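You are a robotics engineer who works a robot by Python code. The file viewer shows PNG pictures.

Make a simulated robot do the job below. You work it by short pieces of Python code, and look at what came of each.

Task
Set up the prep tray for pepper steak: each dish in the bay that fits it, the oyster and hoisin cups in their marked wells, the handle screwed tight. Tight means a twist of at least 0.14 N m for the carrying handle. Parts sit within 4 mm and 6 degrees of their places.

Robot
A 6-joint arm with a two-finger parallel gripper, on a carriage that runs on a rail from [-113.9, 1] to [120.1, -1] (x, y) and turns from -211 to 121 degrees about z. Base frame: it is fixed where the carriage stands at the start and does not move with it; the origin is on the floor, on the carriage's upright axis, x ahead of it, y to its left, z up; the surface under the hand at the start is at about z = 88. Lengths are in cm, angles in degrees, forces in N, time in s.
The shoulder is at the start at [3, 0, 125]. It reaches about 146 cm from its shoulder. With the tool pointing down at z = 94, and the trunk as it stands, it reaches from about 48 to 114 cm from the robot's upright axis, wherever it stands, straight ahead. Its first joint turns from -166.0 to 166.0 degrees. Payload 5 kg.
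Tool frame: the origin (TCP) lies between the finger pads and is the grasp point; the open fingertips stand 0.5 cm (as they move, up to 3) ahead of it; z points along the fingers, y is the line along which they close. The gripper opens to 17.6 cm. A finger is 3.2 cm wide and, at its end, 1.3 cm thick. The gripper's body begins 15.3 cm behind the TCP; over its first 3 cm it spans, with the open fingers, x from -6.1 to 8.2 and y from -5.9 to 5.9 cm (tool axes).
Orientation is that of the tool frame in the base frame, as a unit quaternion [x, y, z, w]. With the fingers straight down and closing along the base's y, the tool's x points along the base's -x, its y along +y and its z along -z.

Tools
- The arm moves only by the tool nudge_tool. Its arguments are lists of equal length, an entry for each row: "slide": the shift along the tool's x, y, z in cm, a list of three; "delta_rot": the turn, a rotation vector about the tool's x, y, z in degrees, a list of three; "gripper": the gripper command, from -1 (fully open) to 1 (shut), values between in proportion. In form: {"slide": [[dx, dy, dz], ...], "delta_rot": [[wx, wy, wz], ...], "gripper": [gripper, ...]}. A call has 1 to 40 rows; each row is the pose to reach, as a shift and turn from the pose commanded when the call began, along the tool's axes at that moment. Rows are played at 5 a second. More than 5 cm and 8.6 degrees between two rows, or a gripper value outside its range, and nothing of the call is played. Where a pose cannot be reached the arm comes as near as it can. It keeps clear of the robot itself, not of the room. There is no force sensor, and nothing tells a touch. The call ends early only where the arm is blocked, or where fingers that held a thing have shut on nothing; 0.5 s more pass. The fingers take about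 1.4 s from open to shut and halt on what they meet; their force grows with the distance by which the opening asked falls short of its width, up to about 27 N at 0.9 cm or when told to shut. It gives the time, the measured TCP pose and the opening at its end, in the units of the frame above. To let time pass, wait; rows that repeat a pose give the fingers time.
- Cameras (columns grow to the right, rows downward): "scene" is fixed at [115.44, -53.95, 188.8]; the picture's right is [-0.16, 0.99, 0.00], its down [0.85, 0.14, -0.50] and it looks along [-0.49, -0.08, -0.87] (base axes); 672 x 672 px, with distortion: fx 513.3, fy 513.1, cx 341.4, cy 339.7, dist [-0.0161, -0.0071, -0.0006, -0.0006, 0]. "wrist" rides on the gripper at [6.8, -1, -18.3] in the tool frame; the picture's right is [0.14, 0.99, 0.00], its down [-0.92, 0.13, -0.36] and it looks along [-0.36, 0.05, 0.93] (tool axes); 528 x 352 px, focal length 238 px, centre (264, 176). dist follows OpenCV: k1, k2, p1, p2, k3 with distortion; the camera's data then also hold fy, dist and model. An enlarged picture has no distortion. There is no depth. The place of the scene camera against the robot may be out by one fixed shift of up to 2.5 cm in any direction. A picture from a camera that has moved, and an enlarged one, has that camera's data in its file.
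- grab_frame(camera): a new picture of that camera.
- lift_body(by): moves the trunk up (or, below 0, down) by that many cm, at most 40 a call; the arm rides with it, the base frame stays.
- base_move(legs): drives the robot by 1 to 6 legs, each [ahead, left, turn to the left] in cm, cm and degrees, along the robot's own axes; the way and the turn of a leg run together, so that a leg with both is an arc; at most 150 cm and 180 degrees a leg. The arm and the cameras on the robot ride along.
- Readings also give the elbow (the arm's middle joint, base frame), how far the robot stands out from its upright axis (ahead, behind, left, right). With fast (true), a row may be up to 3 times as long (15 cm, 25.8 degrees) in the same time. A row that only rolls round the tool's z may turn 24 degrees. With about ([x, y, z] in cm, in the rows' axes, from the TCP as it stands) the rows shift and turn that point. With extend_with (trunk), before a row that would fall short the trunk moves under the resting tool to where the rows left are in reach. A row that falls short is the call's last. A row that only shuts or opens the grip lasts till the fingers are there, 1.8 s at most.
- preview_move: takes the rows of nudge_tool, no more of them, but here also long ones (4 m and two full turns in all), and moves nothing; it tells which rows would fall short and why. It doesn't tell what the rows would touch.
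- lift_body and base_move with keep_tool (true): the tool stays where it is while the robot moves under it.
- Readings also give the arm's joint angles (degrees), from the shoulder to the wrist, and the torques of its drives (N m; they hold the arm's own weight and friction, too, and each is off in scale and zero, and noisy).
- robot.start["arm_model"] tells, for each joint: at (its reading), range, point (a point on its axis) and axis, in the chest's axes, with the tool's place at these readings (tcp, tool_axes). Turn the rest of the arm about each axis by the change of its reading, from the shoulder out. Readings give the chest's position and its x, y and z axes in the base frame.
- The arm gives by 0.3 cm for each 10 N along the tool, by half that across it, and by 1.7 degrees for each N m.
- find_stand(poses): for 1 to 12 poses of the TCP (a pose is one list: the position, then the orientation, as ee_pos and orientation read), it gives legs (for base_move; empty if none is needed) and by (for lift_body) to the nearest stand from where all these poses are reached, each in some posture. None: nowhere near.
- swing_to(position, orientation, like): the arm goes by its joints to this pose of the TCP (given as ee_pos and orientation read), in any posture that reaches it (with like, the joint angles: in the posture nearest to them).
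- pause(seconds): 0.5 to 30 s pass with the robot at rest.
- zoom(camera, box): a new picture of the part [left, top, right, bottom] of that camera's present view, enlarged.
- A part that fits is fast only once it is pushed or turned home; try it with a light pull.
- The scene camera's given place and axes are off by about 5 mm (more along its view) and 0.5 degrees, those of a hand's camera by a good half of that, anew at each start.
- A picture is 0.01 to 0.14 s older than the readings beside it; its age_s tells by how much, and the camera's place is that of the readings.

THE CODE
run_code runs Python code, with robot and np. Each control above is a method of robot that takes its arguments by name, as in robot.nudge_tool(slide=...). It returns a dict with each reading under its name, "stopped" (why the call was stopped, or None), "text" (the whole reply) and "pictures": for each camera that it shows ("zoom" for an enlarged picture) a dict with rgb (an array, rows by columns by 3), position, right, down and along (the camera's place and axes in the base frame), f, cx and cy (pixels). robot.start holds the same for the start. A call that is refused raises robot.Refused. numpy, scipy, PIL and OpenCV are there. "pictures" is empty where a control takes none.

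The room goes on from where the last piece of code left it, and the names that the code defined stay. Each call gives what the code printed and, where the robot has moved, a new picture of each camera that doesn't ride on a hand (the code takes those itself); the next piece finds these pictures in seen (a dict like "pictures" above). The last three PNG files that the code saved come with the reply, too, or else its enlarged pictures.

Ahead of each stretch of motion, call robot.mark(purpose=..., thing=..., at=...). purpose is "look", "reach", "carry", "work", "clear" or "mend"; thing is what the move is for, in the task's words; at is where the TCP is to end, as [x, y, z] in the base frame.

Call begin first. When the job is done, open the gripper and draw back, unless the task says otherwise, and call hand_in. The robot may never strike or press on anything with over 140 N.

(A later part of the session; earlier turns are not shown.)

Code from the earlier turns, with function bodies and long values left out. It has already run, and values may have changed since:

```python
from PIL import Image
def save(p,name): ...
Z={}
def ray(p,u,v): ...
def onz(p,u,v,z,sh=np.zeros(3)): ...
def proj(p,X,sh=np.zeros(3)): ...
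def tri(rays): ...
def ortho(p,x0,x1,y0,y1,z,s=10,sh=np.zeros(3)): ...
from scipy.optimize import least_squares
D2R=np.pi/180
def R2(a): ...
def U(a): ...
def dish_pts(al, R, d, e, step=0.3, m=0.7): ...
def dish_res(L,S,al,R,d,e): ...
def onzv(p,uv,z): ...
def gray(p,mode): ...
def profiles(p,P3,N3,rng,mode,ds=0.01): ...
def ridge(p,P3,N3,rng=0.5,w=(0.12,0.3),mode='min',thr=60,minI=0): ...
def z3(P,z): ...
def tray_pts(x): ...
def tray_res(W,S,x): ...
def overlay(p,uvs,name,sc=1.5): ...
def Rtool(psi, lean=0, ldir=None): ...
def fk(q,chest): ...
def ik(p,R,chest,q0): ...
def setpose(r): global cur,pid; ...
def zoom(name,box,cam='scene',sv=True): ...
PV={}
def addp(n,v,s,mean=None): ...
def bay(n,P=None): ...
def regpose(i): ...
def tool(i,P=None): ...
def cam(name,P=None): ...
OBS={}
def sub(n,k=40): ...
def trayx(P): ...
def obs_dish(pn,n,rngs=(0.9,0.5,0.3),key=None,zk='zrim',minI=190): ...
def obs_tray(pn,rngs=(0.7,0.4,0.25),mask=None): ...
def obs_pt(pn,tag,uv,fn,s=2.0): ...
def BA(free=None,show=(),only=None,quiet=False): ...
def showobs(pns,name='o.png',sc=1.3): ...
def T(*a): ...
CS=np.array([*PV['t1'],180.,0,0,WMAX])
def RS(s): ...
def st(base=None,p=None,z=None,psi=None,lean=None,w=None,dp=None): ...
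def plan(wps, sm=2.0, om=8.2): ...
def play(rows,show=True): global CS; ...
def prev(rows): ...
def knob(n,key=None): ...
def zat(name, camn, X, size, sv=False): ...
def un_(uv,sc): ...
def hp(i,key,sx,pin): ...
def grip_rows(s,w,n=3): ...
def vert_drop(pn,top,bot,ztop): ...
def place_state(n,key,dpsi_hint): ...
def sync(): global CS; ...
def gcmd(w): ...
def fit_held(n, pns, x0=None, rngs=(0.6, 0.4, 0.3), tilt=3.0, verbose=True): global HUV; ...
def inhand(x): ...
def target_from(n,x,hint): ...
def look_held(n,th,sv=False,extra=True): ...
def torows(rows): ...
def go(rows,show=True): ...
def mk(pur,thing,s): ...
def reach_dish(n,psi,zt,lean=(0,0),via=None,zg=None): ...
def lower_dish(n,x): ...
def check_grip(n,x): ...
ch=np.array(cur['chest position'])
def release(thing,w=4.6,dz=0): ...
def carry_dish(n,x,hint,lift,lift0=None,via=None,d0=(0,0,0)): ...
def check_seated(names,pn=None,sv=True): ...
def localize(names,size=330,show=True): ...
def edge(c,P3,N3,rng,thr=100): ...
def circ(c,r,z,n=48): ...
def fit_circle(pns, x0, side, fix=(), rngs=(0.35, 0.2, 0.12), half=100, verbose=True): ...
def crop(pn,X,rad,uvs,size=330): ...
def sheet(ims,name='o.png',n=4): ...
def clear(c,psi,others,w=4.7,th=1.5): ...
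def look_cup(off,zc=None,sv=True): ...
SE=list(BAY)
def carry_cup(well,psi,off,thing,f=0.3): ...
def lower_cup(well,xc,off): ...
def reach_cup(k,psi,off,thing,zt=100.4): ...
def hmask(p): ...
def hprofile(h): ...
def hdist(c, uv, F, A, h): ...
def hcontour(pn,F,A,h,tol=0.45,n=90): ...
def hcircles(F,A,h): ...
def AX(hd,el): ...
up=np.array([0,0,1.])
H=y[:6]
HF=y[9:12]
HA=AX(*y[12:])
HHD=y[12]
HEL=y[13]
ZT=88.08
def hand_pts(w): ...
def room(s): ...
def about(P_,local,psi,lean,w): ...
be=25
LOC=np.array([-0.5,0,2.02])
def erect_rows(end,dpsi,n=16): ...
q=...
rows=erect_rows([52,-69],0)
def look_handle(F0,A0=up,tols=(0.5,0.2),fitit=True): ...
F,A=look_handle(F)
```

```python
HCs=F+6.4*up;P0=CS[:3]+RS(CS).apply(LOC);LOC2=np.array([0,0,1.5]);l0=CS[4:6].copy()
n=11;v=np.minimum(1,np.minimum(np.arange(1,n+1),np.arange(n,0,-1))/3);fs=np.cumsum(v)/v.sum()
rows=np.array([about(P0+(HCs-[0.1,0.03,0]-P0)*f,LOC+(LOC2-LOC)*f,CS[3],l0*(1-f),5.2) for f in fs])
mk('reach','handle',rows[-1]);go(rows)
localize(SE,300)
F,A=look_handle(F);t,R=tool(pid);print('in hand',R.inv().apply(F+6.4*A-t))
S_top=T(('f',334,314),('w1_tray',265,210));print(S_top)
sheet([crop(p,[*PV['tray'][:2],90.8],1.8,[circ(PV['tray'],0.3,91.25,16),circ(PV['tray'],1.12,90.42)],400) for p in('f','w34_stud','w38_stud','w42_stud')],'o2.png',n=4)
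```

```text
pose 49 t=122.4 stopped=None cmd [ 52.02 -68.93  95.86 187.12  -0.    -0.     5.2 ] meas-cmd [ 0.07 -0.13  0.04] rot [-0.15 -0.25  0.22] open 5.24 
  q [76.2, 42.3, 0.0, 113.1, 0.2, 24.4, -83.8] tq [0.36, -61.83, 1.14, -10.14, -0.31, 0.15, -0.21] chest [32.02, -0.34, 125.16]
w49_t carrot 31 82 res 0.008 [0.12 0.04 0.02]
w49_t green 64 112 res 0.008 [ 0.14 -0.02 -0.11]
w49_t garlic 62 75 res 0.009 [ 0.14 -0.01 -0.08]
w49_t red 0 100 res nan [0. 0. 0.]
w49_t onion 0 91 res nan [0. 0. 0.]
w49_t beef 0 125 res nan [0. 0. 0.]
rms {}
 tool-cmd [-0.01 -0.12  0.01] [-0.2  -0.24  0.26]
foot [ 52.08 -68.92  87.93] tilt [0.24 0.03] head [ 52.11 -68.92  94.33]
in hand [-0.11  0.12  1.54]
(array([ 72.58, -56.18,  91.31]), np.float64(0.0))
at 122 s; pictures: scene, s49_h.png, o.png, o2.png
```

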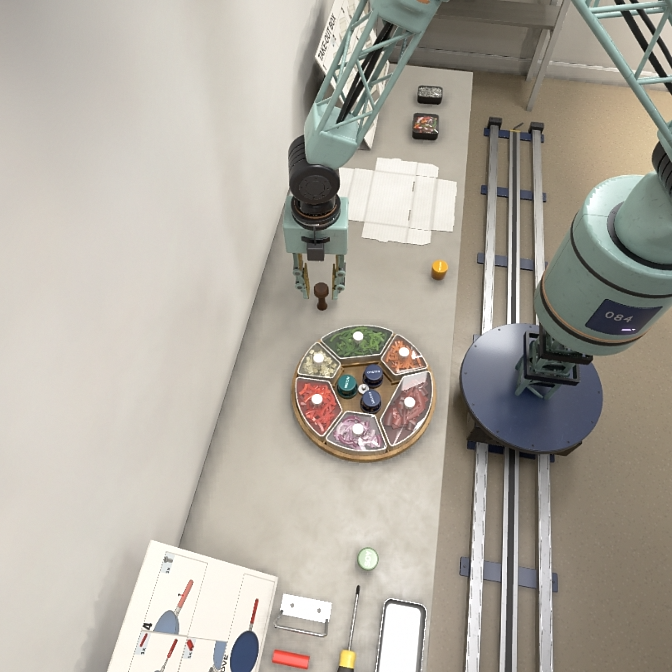

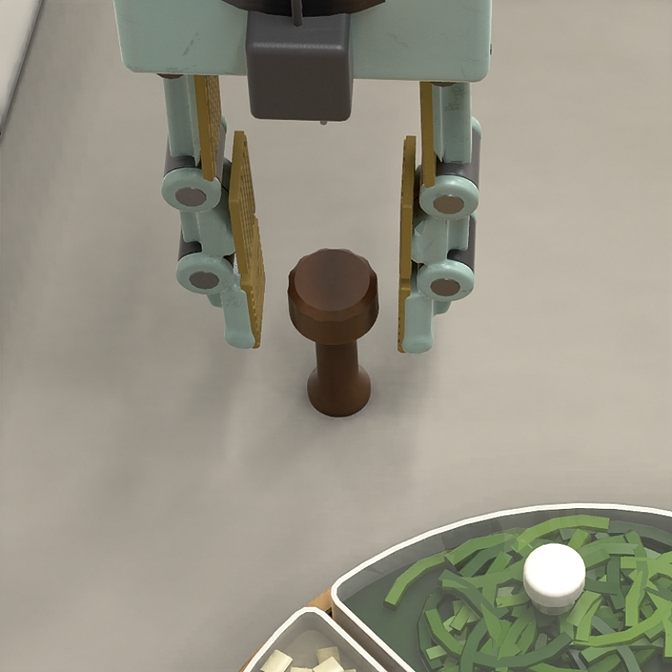

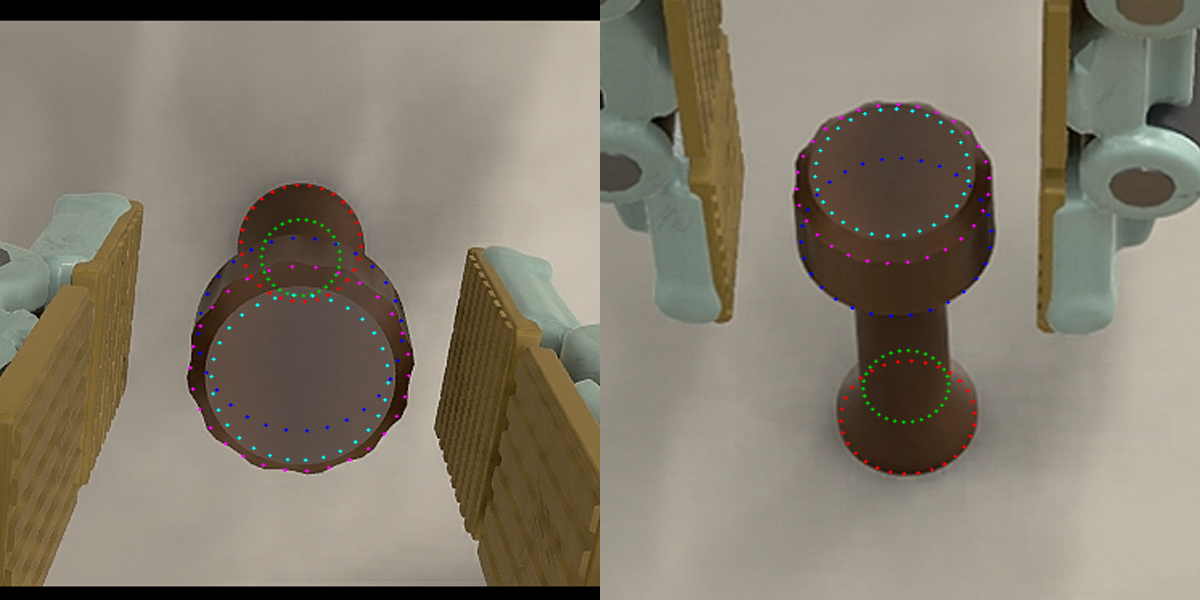

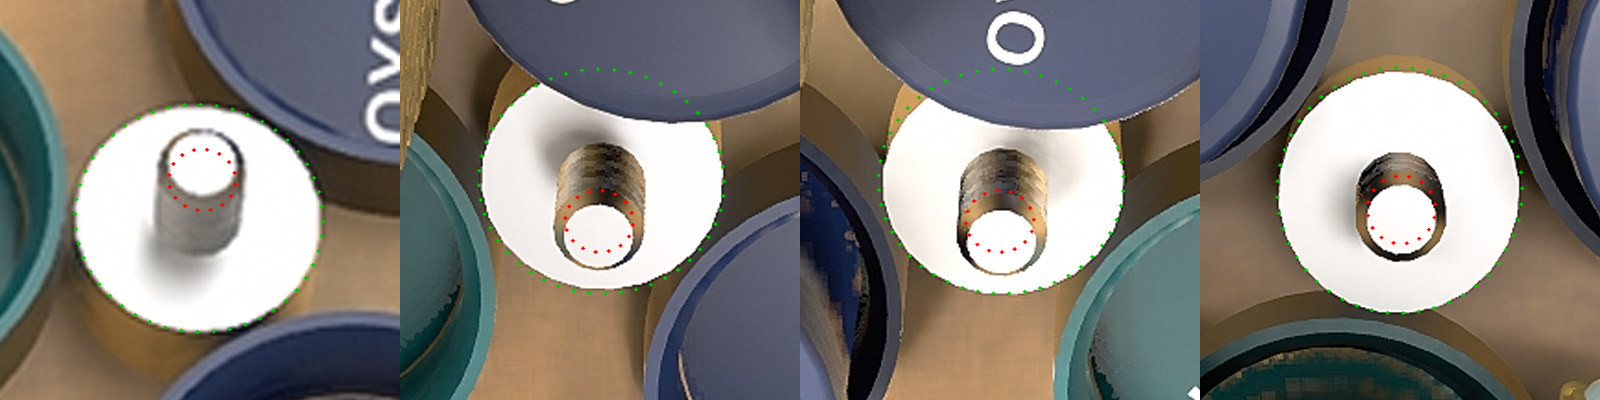

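```python
g=st(dp=[0.11,0.11,0],lean=[0,0])
go(np.array([g,st(g,w=0),st(g,w=0)]))
localize(['green','garlic'],300)
F,A=look_handle(F);t,R=tool(pid);ihF=R.inv().apply(F-t);print('in hand head',R.inv().apply(F+6.4*A-t),'foot',ihF)
assert 3.1<cur['opening']<3.5 and np.linalg.norm(ihF[:2])<0.3
STUD=PV['tray'][:2].copy();z0=CS[2]
tg=st(p=STUD-[0.06,0.03],psi=288);mk('carry','handle',st(tg,z=z0+3))
rows=plan([(st(z=z0+3.5),1.8),(st(CS+(tg-CS)*0.25,z=z0+8.2),3.0),(st(tg,z=z0+8.0),3.0),(st(tg,z=z0+5.2),1.4)],sm=3,om=8)
go(rows);localize(SE,360)
t,R=tool(pid);F,A=look_handle(t+R.apply(ihF),R.apply([0,0,-1.]),fitit=False);print('corr',STUD-F[:2])
```

```text
pose 50 t=123.6 stopped=None cmd [ 52.13 -68.82  95.86 187.12   0.     0.     0.  ] meas-cmd [0.09 0.04 0.08] rot [-0.07 -0.07  0.3 ] open 3.3 
  q [76.1, 42.2, 0.0, 113.1, 0.0, 24.6, -83.4] tq [1.56, -62.79, 1.51, -10.35, -0.22, -0.02, 0.0] chest [32.04, -0.32, 125.15]
w50_t green 66 112 res 0.008 [0.09 0.06 0.04]
w50_t garlic 62 75 res 0.01 [0.1  0.06 0.03]
rms {}
 tool-cmd [ 0.03 -0.01  0.06] [-0.05 -0.03  0.28]
foot [ 52.07 -68.88  87.92] tilt [0.39 0.41] head [ 52.11 -68.84  94.32]
in hand head [ 0.05 -0.    1.59] foot [ 0.1  -0.03  7.99]
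pose 51 t=128.0 stopped=None cmd [ 72.63 -56.18 101.06 288.     0.     0.     0.  ] meas-cmd [ 0.06  0.08 -0.15] rot [ 0.01 -0.11  0.1 ] open 3.3 
  q [56.1, 36.7, 0.0, 117.0, 0.2, 26.2, -164.3] tq [0.32, -59.37, 0.92, -11.19, -0.14, 0.13, -0.21] chest [32.05, -0.34, 125.16]
w51_t carrot 41 82 res 0.011 [ 0.09 -0.01  0.5 ]
w51_t green 84 112 res 0.009 [ 0.03 -0.04  0.04]
w51_t garlic 69 75 res 0.005 [ 0.02 -0.02  0.07]
w51_t red 53 100 res 0.004 [ 0.02 -0.02 -0.  ]
w51_t onion 91 91 res 0.005 [-0.   -0.03  0.05]
w51_t beef 86 125 res 0.011 [ 0.01 -0.05  0.07]
rms {}
 tool-cmd [ 0.05  0.1  -0.11] [ 0.04 -0.09  0.03]
foot [ 72.77 -56.16  92.96] tilt [-0.09 -0.04] head [ 72.75 -56.16  99.36]
corr [-0.07  0.  ]
at 128 s; pictures: scene, s50_h.png, s51_h.png, o.png
```

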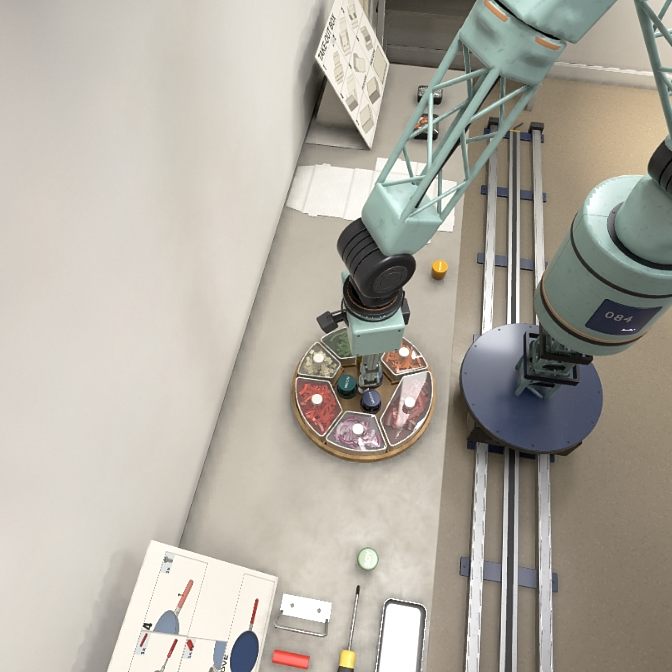

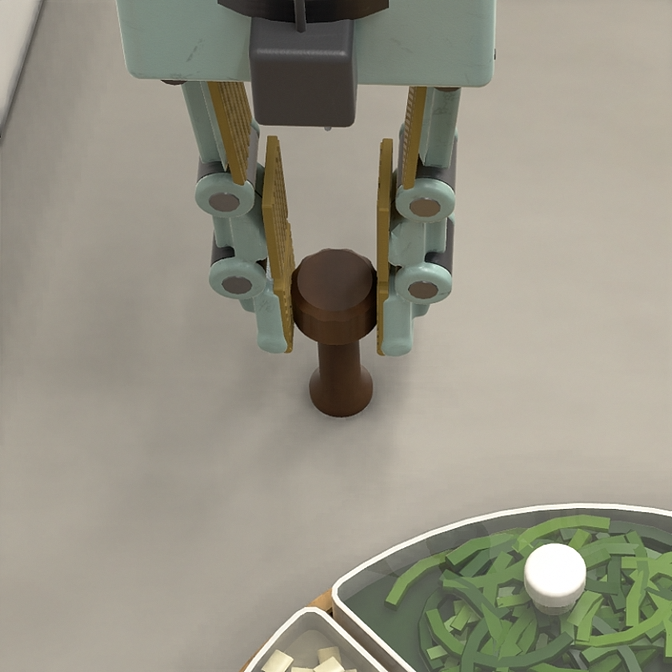

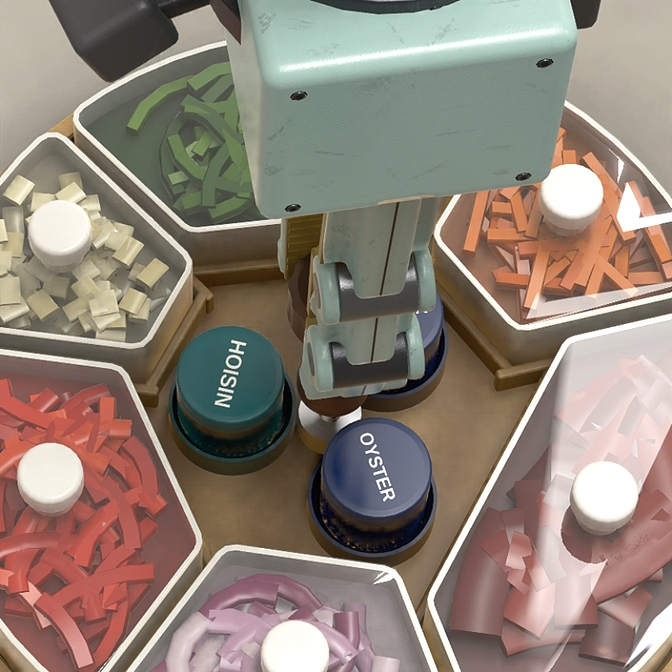

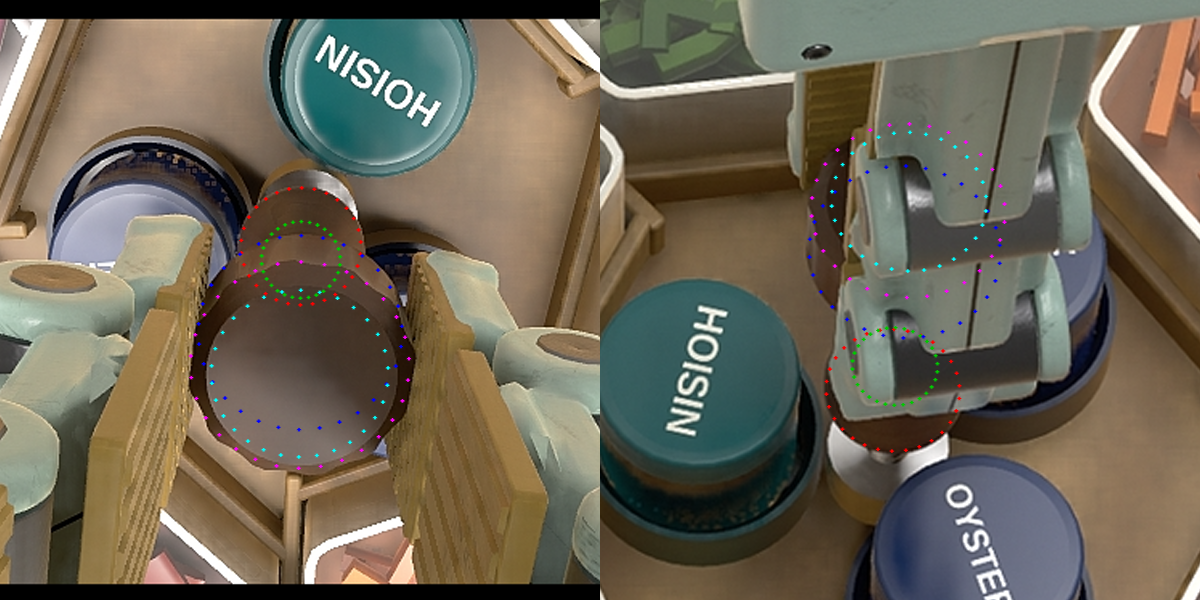

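```python
import io,contextlib
def quiet(f,*a,**k):
    with contextlib.redirect_stdout(io.StringIO()): return f(*a,**k)
def state_handle(sv=True):
    quiet(localize,SE,360);t,R=tool(pid);print('tool',t,'tool-cmd',t-CS[:3],(R*RS(CS).inv()).as_rotvec()/D2R)
    zoom(f'w{pid}_fix',[220,112,308,171],'wrist',False)
    F,A=look_handle(t+R.apply(ihF),R.apply([0,0,-1.]),fitit=False);print('corr',STUD-F[:2]);return F,A
zoom('w51_fix',[220,112,308,171],'wrist',False)
tg=st(dp=[-0.07,-0.02,0])
go(plan([(st(tg,dp=[0,0,-0.3]),0.5,1),(st(tg,z=99.7),0.6),(st(tg,z=99.15),0.25)],sm=1.2))
F,A=state_handle()
Image.fromarray(np.hstack([Z['w51_fix']['rgb'],Z[f'w{pid}_fix']['rgb']])).save('o2.png')
```

```text
pose 52 t=129.5 stopped=None cmd [ 72.56 -56.2   99.15 288.     0.     0.     0.  ] meas-cmd [0.02 0.   0.07] rot [ 0.09 -0.14  0.01] open 3.3 
  q [56.3, 38.1, 0.0, 117.3, 0.4, 24.6, -164.6] tq [2.6, -58.68, 1.32, -10.24, -0.39, -0.26, -0.13] chest [32.04, -0.32, 125.16]
tool [ 72.53 -56.18  99.24] tool-cmd [-0.04  0.02  0.09] [ 0.11 -0.13  0.03]
foot [ 72.61 -56.25  91.24] tilt [-0.13 -0.11] head [ 72.6  -56.26  97.64]
corr [0.08 0.1 ]
at 130 s; pictures: scene, s52_h.png, o.png, o2.png
```

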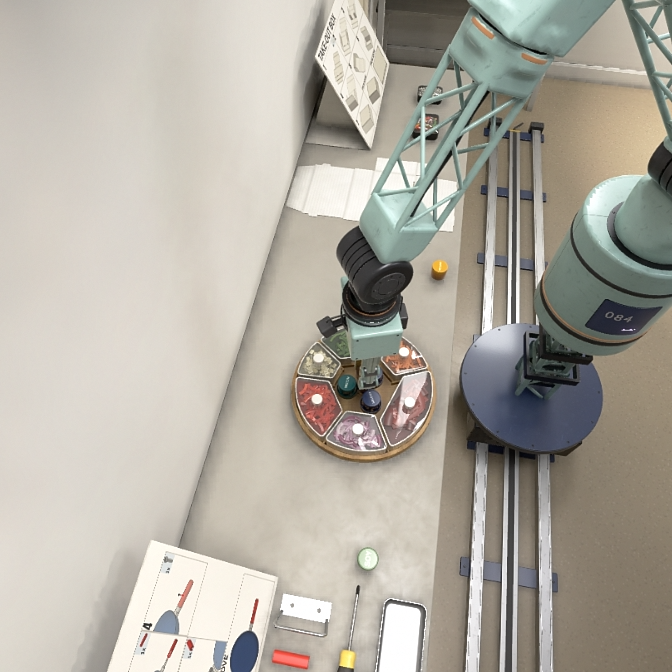

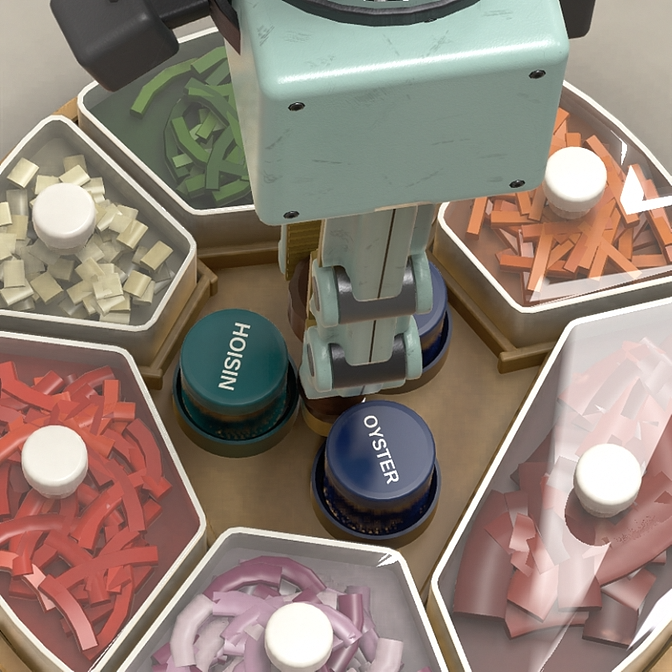

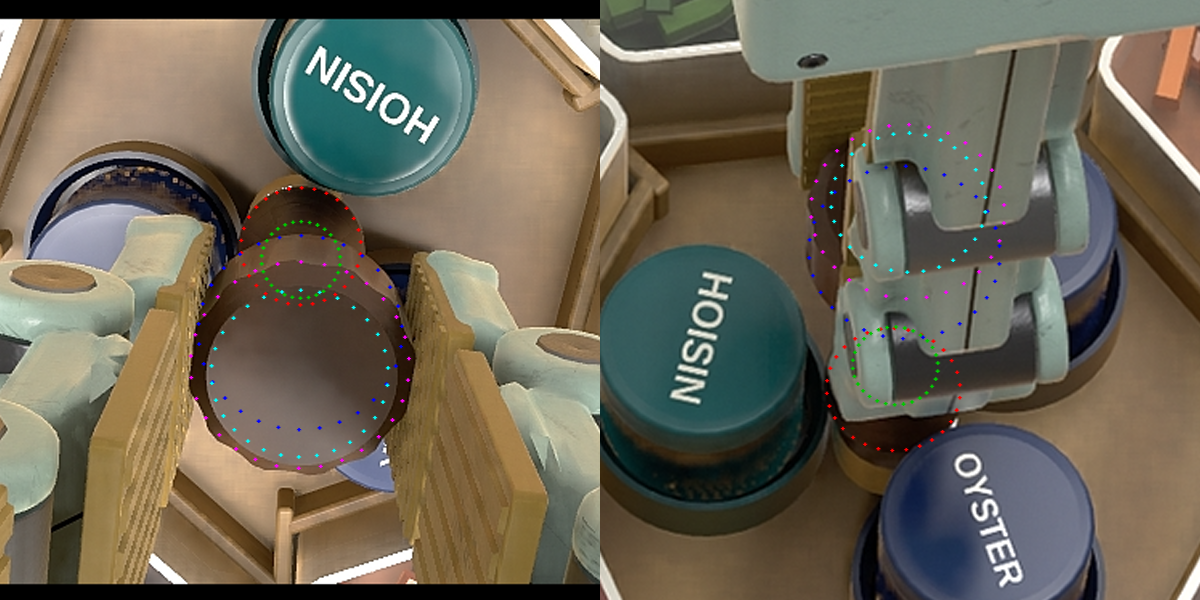

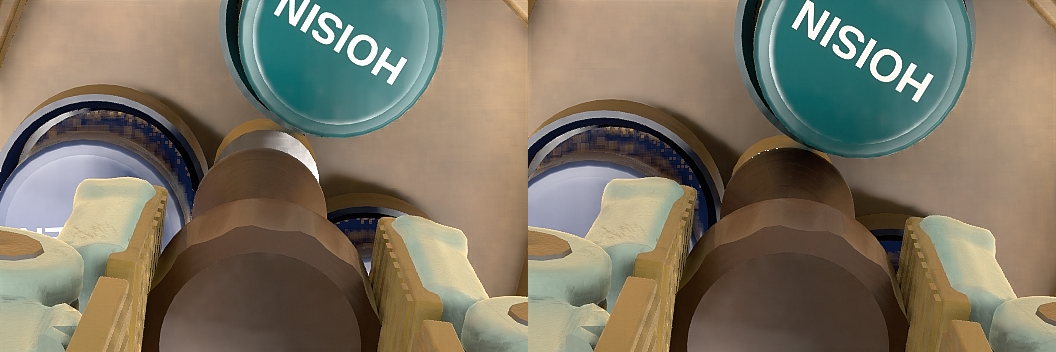

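```python
print(robot.grab_frame(camera='wrist').keys())
tg=st(dp=[0.11,0.06,0])
go(np.array([st(tg,dp=[0,0,-0.1]),st(tg,dp=[0,0,-0.3]),st(tg,dp=[0,0,-0.5])]))
F,A=state_handle()
Image.fromarray(np.hstack([Z['w51_fix']['rgb'],Z[f'w{pid}_fix']['rgb']])).save('o2.png')
```

```text
dict_keys(['stopped', 'text', 'taken', 'pictures'])
pose 53 t=130.8 stopped=None cmd [ 72.67 -56.14  98.65 288.     0.     0.     0.  ] meas-cmd [-0.1   0.06  0.07] rot [-0.02  0.05 -0.01] open 3.3 
  q [56.1, 38.5, 0.0, 117.4, -0.1, 24.1, -164.0] tq [1.61, -60.29, 1.91, -10.19, -0.2, 0.01, -0.05] chest [32.06, -0.31, 125.16]
tool [ 72.63 -56.1   98.7 ] tool-cmd [-0.05  0.05  0.05] [-0.04  0.05  0.03]
foot [ 72.68 -56.18  90.7 ] tilt [0.05 0.04] head [ 72.69 -56.18  97.1 ]
corr [0.01 0.03]
at 131 s; pictures: scene, s53_h.png, o.png, o2.png
```

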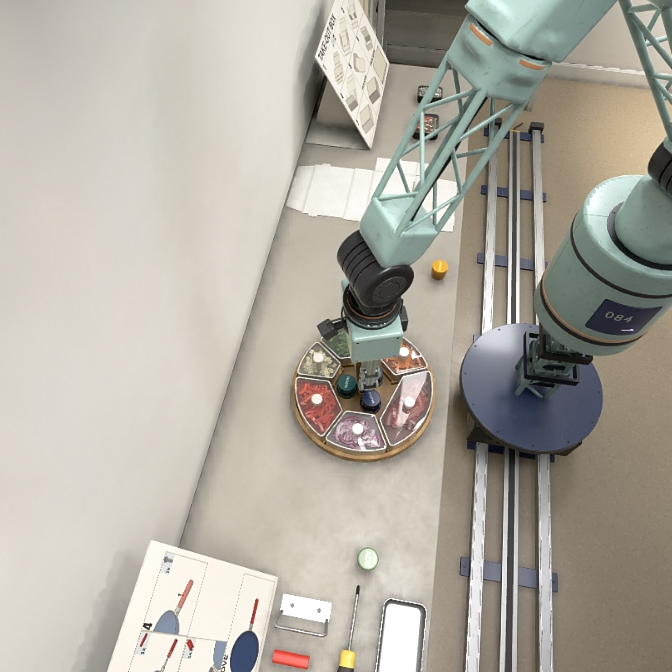

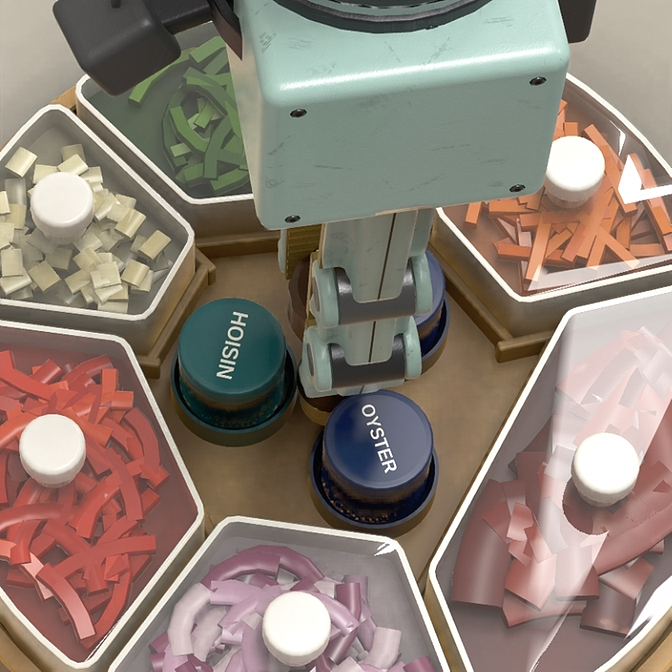

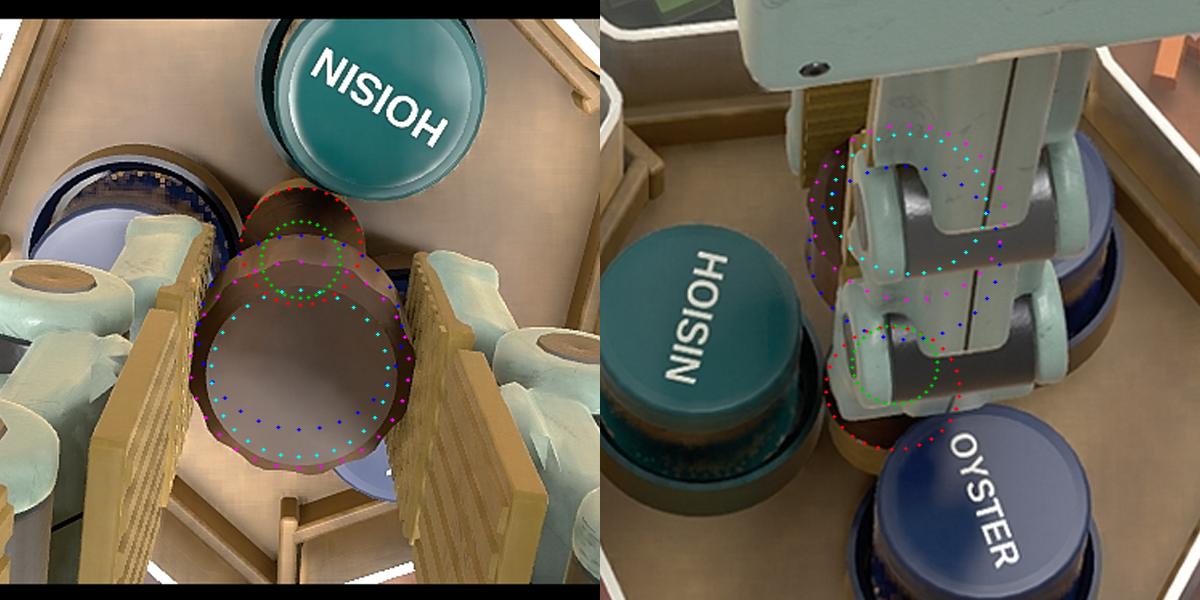

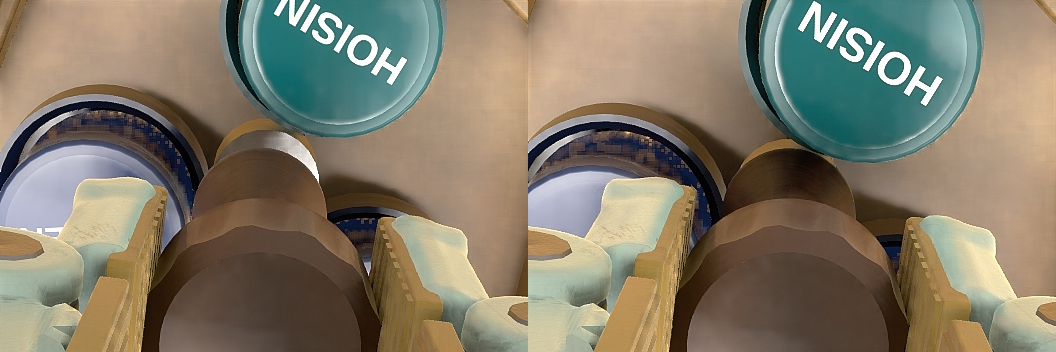

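```python
mk('work','handle',st(z=98.3))
def roll_rows(s,ang,step=15):
    n=int(np.ceil(abs(ang)/step))+1;v=np.ones(n);v[0]=v[-1]=0.5
    return np.array([st(s,psi=s[3]+ang*f) for f in np.cumsum(v)/v.sum()])
def tray_moved():
    pn=f's{pid}_T';zoom(pn,[288,318,440,470],'scene',False);ob=[]
    for n in('red','onion','beef','garlic'):
        quiet(obs_dish,pn,n,rngs=(0.35,0.25),key='S'+n,zk='zseat');ob.append((n,OBS.pop((pn,'S'+n))[2]))
    c=cam(pn)
    def f(y):
        P=dict(PV)
        for n,_ in ob: P['S'+n]=np.r_[STUD+y[:2]+R2(y[2])@(PV['S'+n][:2]-STUD),PV['S'+n][2]+y[2]]
        return np.concatenate([g(c,P) for n,g in ob])
    r=least_squares(f,np.zeros(3),loss='cauchy');print('tray moved',r.x,'res',np.median(abs(r.fun)).round(2));return r.x
s=st(dp=[0.02,0,-0.25])
go(np.vstack([[st(dp=[0.01,0,-0.13]),s],roll_rows(s,-90)]))
F,A=state_handle();tray_moved()
Image.fromarray(np.hstack([Z['w53_fix']['rgb'],Z[f'w{pid}_fix']['rgb']])).save('o2.png')
```

```text
pose 54 t=132.9 stopped=None cmd [ 72.69 -56.14  98.4  198.     0.     0.     0.  ] meas-cmd [ 0.07 -0.05  0.3 ] rot [-0.13  0.18 -0.07] open 3.3 
  q [56.0, 38.6, 0.0, 117.2, -0.6, 24.2, -73.2] tq [1.06, -55.6, 2.14, -7.45, -0.26, 0.82, -0.15] chest [32.03, -0.33, 125.16]
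tool [ 72.74 -56.11  98.66] tool-cmd [0.05 0.03 0.26] [-0.11  0.16  0.04]
foot [ 72.64 -56.19  90.67] tilt [0.16 0.11] head [ 72.65 -56.18  97.07]
corr [0.06 0.04]
tray moved [-0.04 -0.04 -0.03] res 0.14
at 133 s; pictures: scene, s54_h.png, o.png, o2.png
```

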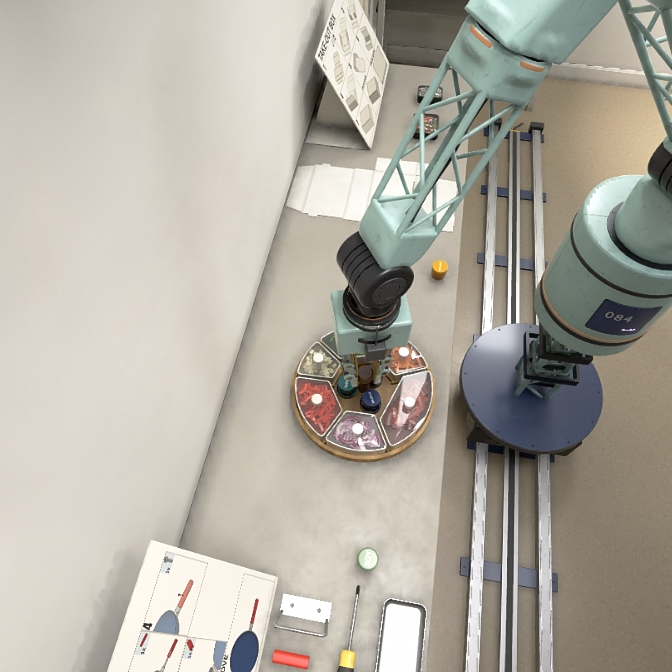

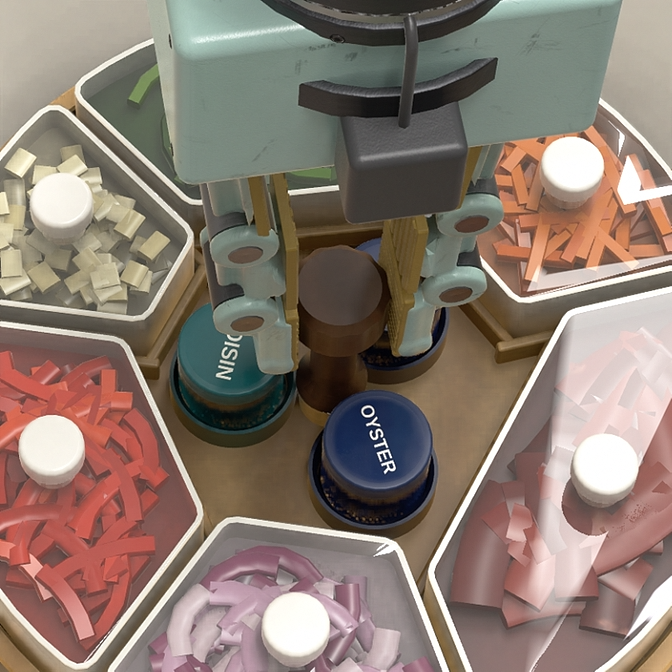

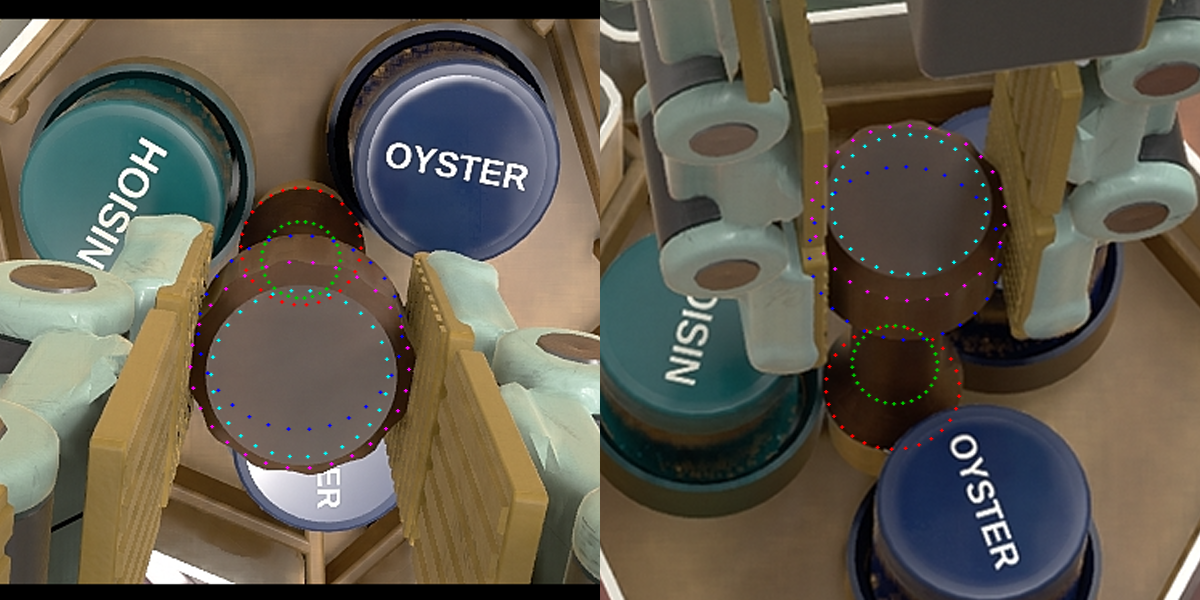

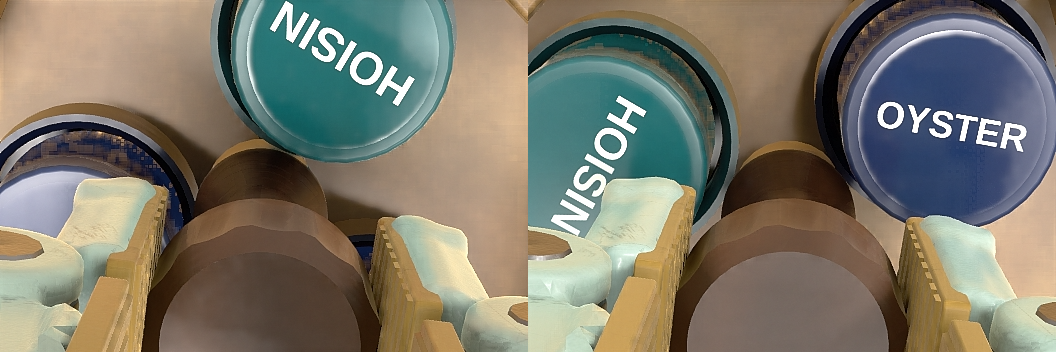

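```python
def phase(pn=None):
    # heading of the head's 12 flutes (mod 30) in the base frame, from the far-side outline in the wrist picture
    pn=pn or f'w{pid}_h';c=cam(pn);i=Z[pn]['pid'];t,R=tool(i);xa=R.apply([1,0,0]);psi=np.arctan2(xa[1],xa[0])/D2R
    c0=t+R.apply([0.05,0,HZ[0]]);a=psi+180+np.linspace(-62,62,160)
    uv,ok=edge(c,z3(c0[:2]+1.66*U(a).T,c0[2]),z3(U(a).T,0),0.22,thr=30);W=onzv(c,uv,c0[2])[:,:2]-c0[:2]
    rr=np.hypot(*W.T);an=np.arctan2(W[:,1],W[:,0]);B=np.c_[np.ones_like(an),np.cos(an),np.sin(an),np.cos(12*an),np.sin(12*an)]
    k=least_squares(lambda k:B@k-rr,[1.66,0,0,0,0],loss='cauchy',f_scale=0.015).x
    ph=np.arctan2(k[4],k[3])/12/D2R;print('flutes: base',round(ph%30,1),'in hand',round((ph-psi)%30,1),'amp',round(np.hypot(k[3],k[4]),3))
HZ=[0.8]
for p in('w51_h','w53_h','w54_h'): phase(p)
s=st(w=2.9)
go(roll_rows(s,-238,20))
F,A=state_handle();tray_moved();phase()
```

```text
flutes: base 3.2 in hand 15.2 amp 0.032
flutes: base 3.4 in hand 15.3 amp 0.032
flutes: base 3.4 in hand 15.4 amp 0.032
pose 55 t=136.1 stopped=None cmd [ 72.69 -56.14  98.4  -40.     0.     0.     2.9 ] meas-cmd [0.03 0.06 0.04] rot [-0.31  0.34  0.08] open 3.3 
  q [55.9, 38.6, 0.0, 117.4, -1.0, 23.9, 165.1] tq [-2.05, -57.18, 0.39, -8.95, 0.6, 0.38, -0.12] chest [32.04, -0.34, 125.16]
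tool [ 72.66 -56.15  98.5 ] tool-cmd [-0.03 -0.01  0.1 ] [-0.27  0.39  0.04]
foot [ 72.7  -56.23  90.51] tilt [0.39 0.27] head [ 72.75 -56.2   96.91]
corr [-0.01  0.07]
tray moved [-0.04 -0.03 -0.03] res 0.13
flutes: base 7.4 in hand 17.3 amp 0.031
at 136 s; pictures: scene, s55_h.png, o.png
```

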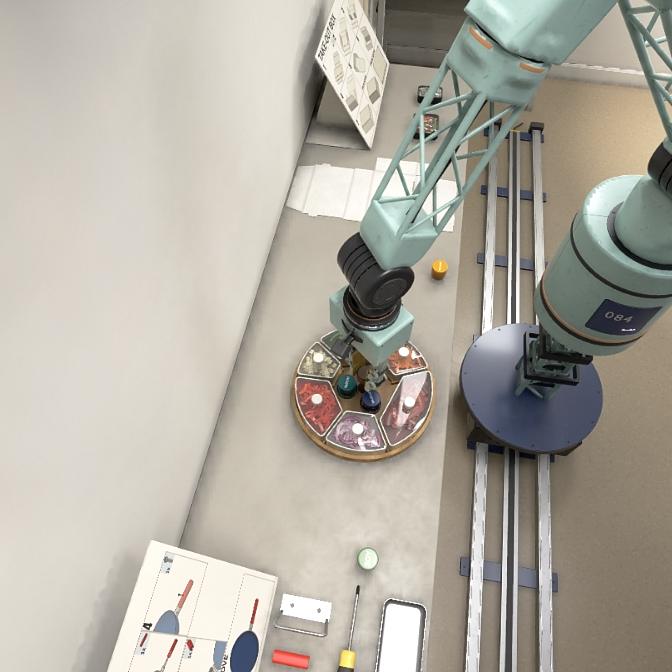

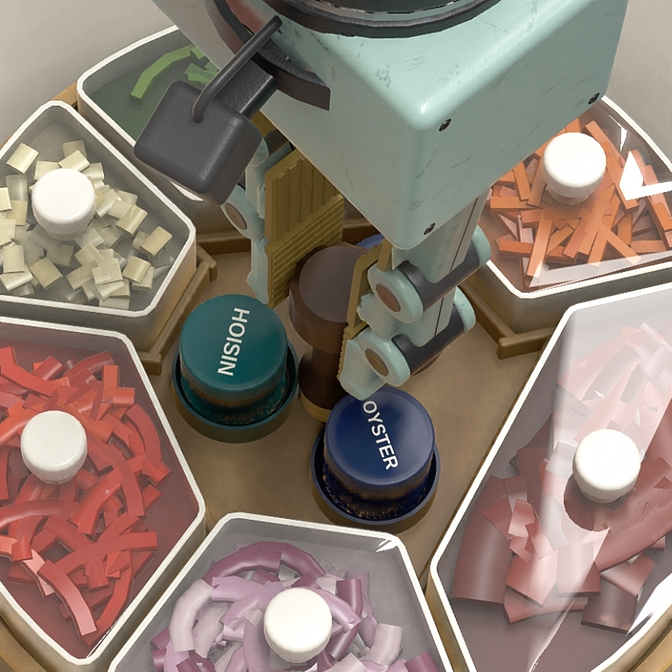

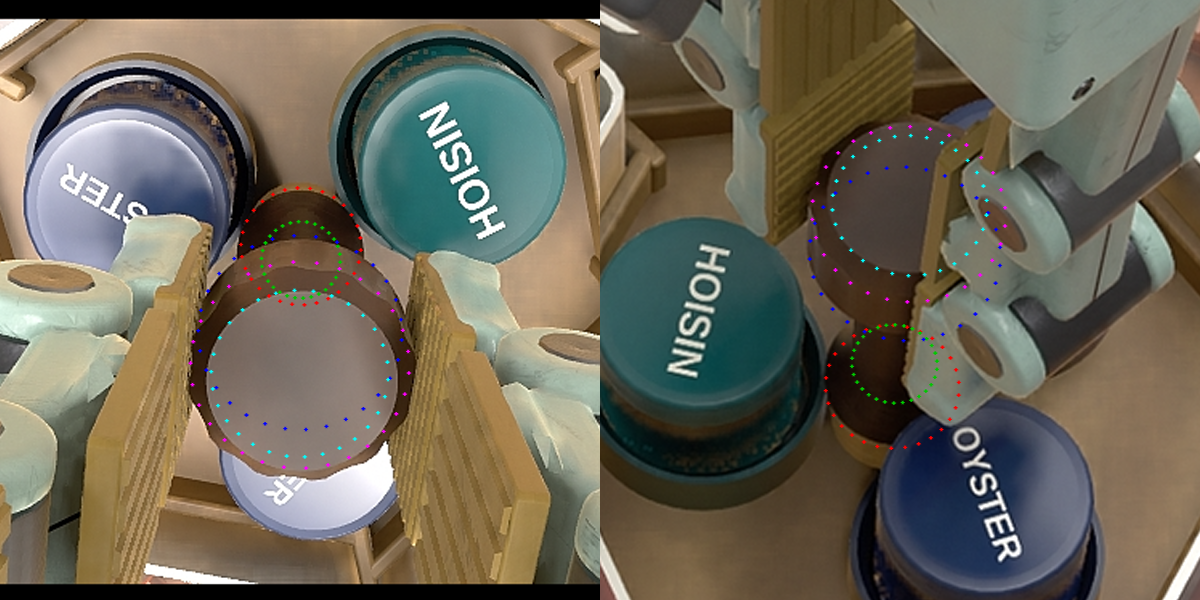

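```python
s=st(w=5.0)
go(np.vstack([[s],roll_rows(s,328,23)]))
def head_meas():
    i=pid;t,R=tool(i);c=cam(f'w{i}_h');psi=CS[3];c0=t+R.apply([0,0,HZ[0]-0.33]);x=np.r_[c0,1.42]
    for rng in(0.2,0.12):
        a=np.arange(0,360,4.);uv,ok=edge(c,z3(x[:2]+x[3]*U(a).T,x[2]),z3(U(a).T,0),rng,thr=40)
        r=least_squares(lambda y:np.linalg.norm(onzv(c,uv,x[2])[:,:2]-y[:2],axis=1)-y[2],x[[0,1,3]],loss='cauchy',f_scale=0.01);x[[0,1,3]]=r.x
    print('top face',x[:3],round(x[3],4),'in hand',R.inv().apply(x[:3]-t),len(uv),np.median(abs(r.fun)).round(3));return x
F,A=state_handle();phase();x=head_meas()
```

```text
pose 56 t=140.9 stopped=None cmd [ 72.69 -56.14  98.4  288.     0.     0.     5.  ] meas-cmd [-0.06 -0.    0.06] rot [0.05 0.3  0.5 ] open 5.06 
  q [56.0, 38.8, 0.0, 117.2, -0.4, 24.1, -164.1] tq [1.96, -59.67, 0.79, -10.29, -0.07, 0.01, -0.15] chest [32.04, -0.34, 125.16]
tool [ 72.69 -56.12  98.42] tool-cmd [-0.01  0.03  0.02] [0.05 0.24 0.6 ]
foot [ 72.72 -56.19  90.43] tilt [ 0.24 -0.04] head [ 72.75 -56.2   96.83]
corr [-0.03  0.04]
flutes: base 8.8 in hand 20.2 amp 0.03
top face [ 72.61 -56.1   97.95] 1.4174 in hand [-0.04  0.07  0.47] 89 0.001
at 141 s; pictures: scene, s56_h.png, o.png
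```

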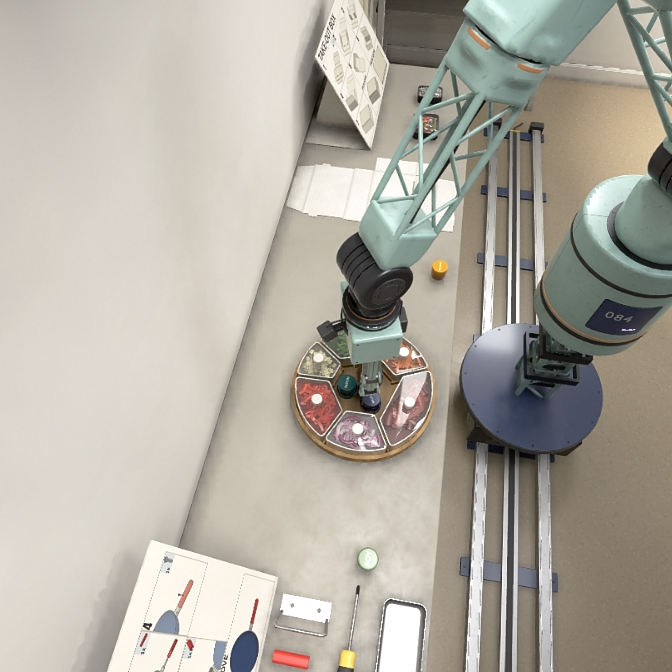

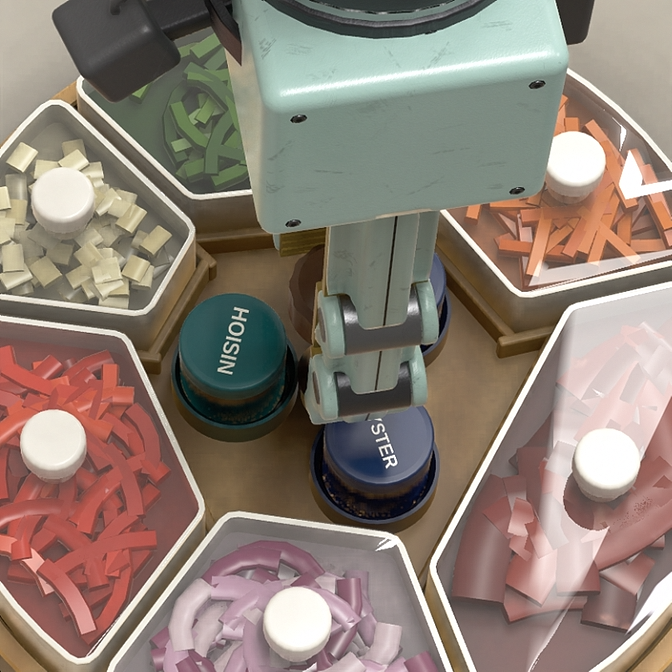

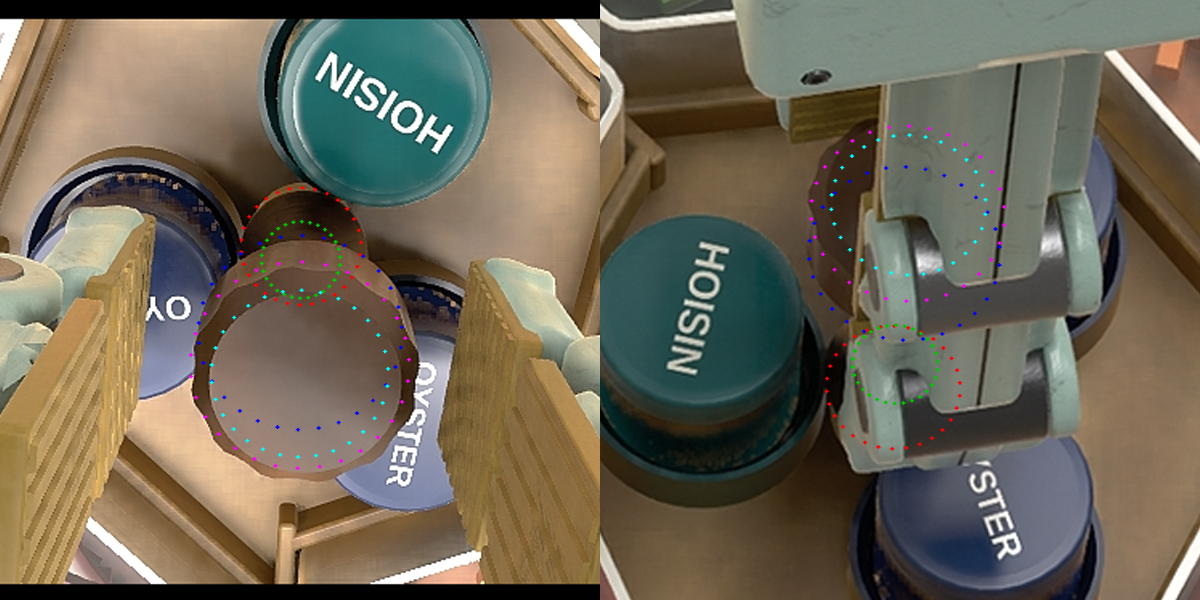

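```python
s=st(dp=[-0.07,-0.01,0]);s1=st(s,w=2.9);s2=st(s1,dp=[0,0,-0.14])
go(np.vstack([[s,s1,s2],roll_rows(s2,-170,18)]))
F,A=state_handle();tray_moved();phase();x=head_meas()
```

```text
pose 57 t=144.5 stopped=None cmd [ 72.62 -56.15  98.26 118.     0.     0.     2.9 ] meas-cmd [ 0.16 -0.01 -0.04] rot [-0.11 -0.1  -0.11] open 3.38 
  q [56.2, 38.8, 0.0, 117.3, 0.0, 23.7, 6.0] tq [-0.45, -57.48, 1.95, -9.07, 0.32, 0.92, -0.35] chest [32.04, -0.34, 125.16]
tool [ 72.72 -56.2   98.31] tool-cmd [ 0.1  -0.04  0.05] [-0.13 -0.11 -0.06]
foot [ 72.66 -56.14  90.32] tilt [-0.11  0.13] head [ 72.65 -56.13  96.72]
corr [ 0.03 -0.01]
tray moved [-0.04 -0.03 -0.03] res 0.13
flutes: base 17.2 in hand 19.2 amp 0.029
top face [ 72.75 -56.24  97.84] 1.4208 in hand [-0.05  0.01  0.47] 90 0.0
at 144 s; pictures: scene, s57_h.png, o.png
```

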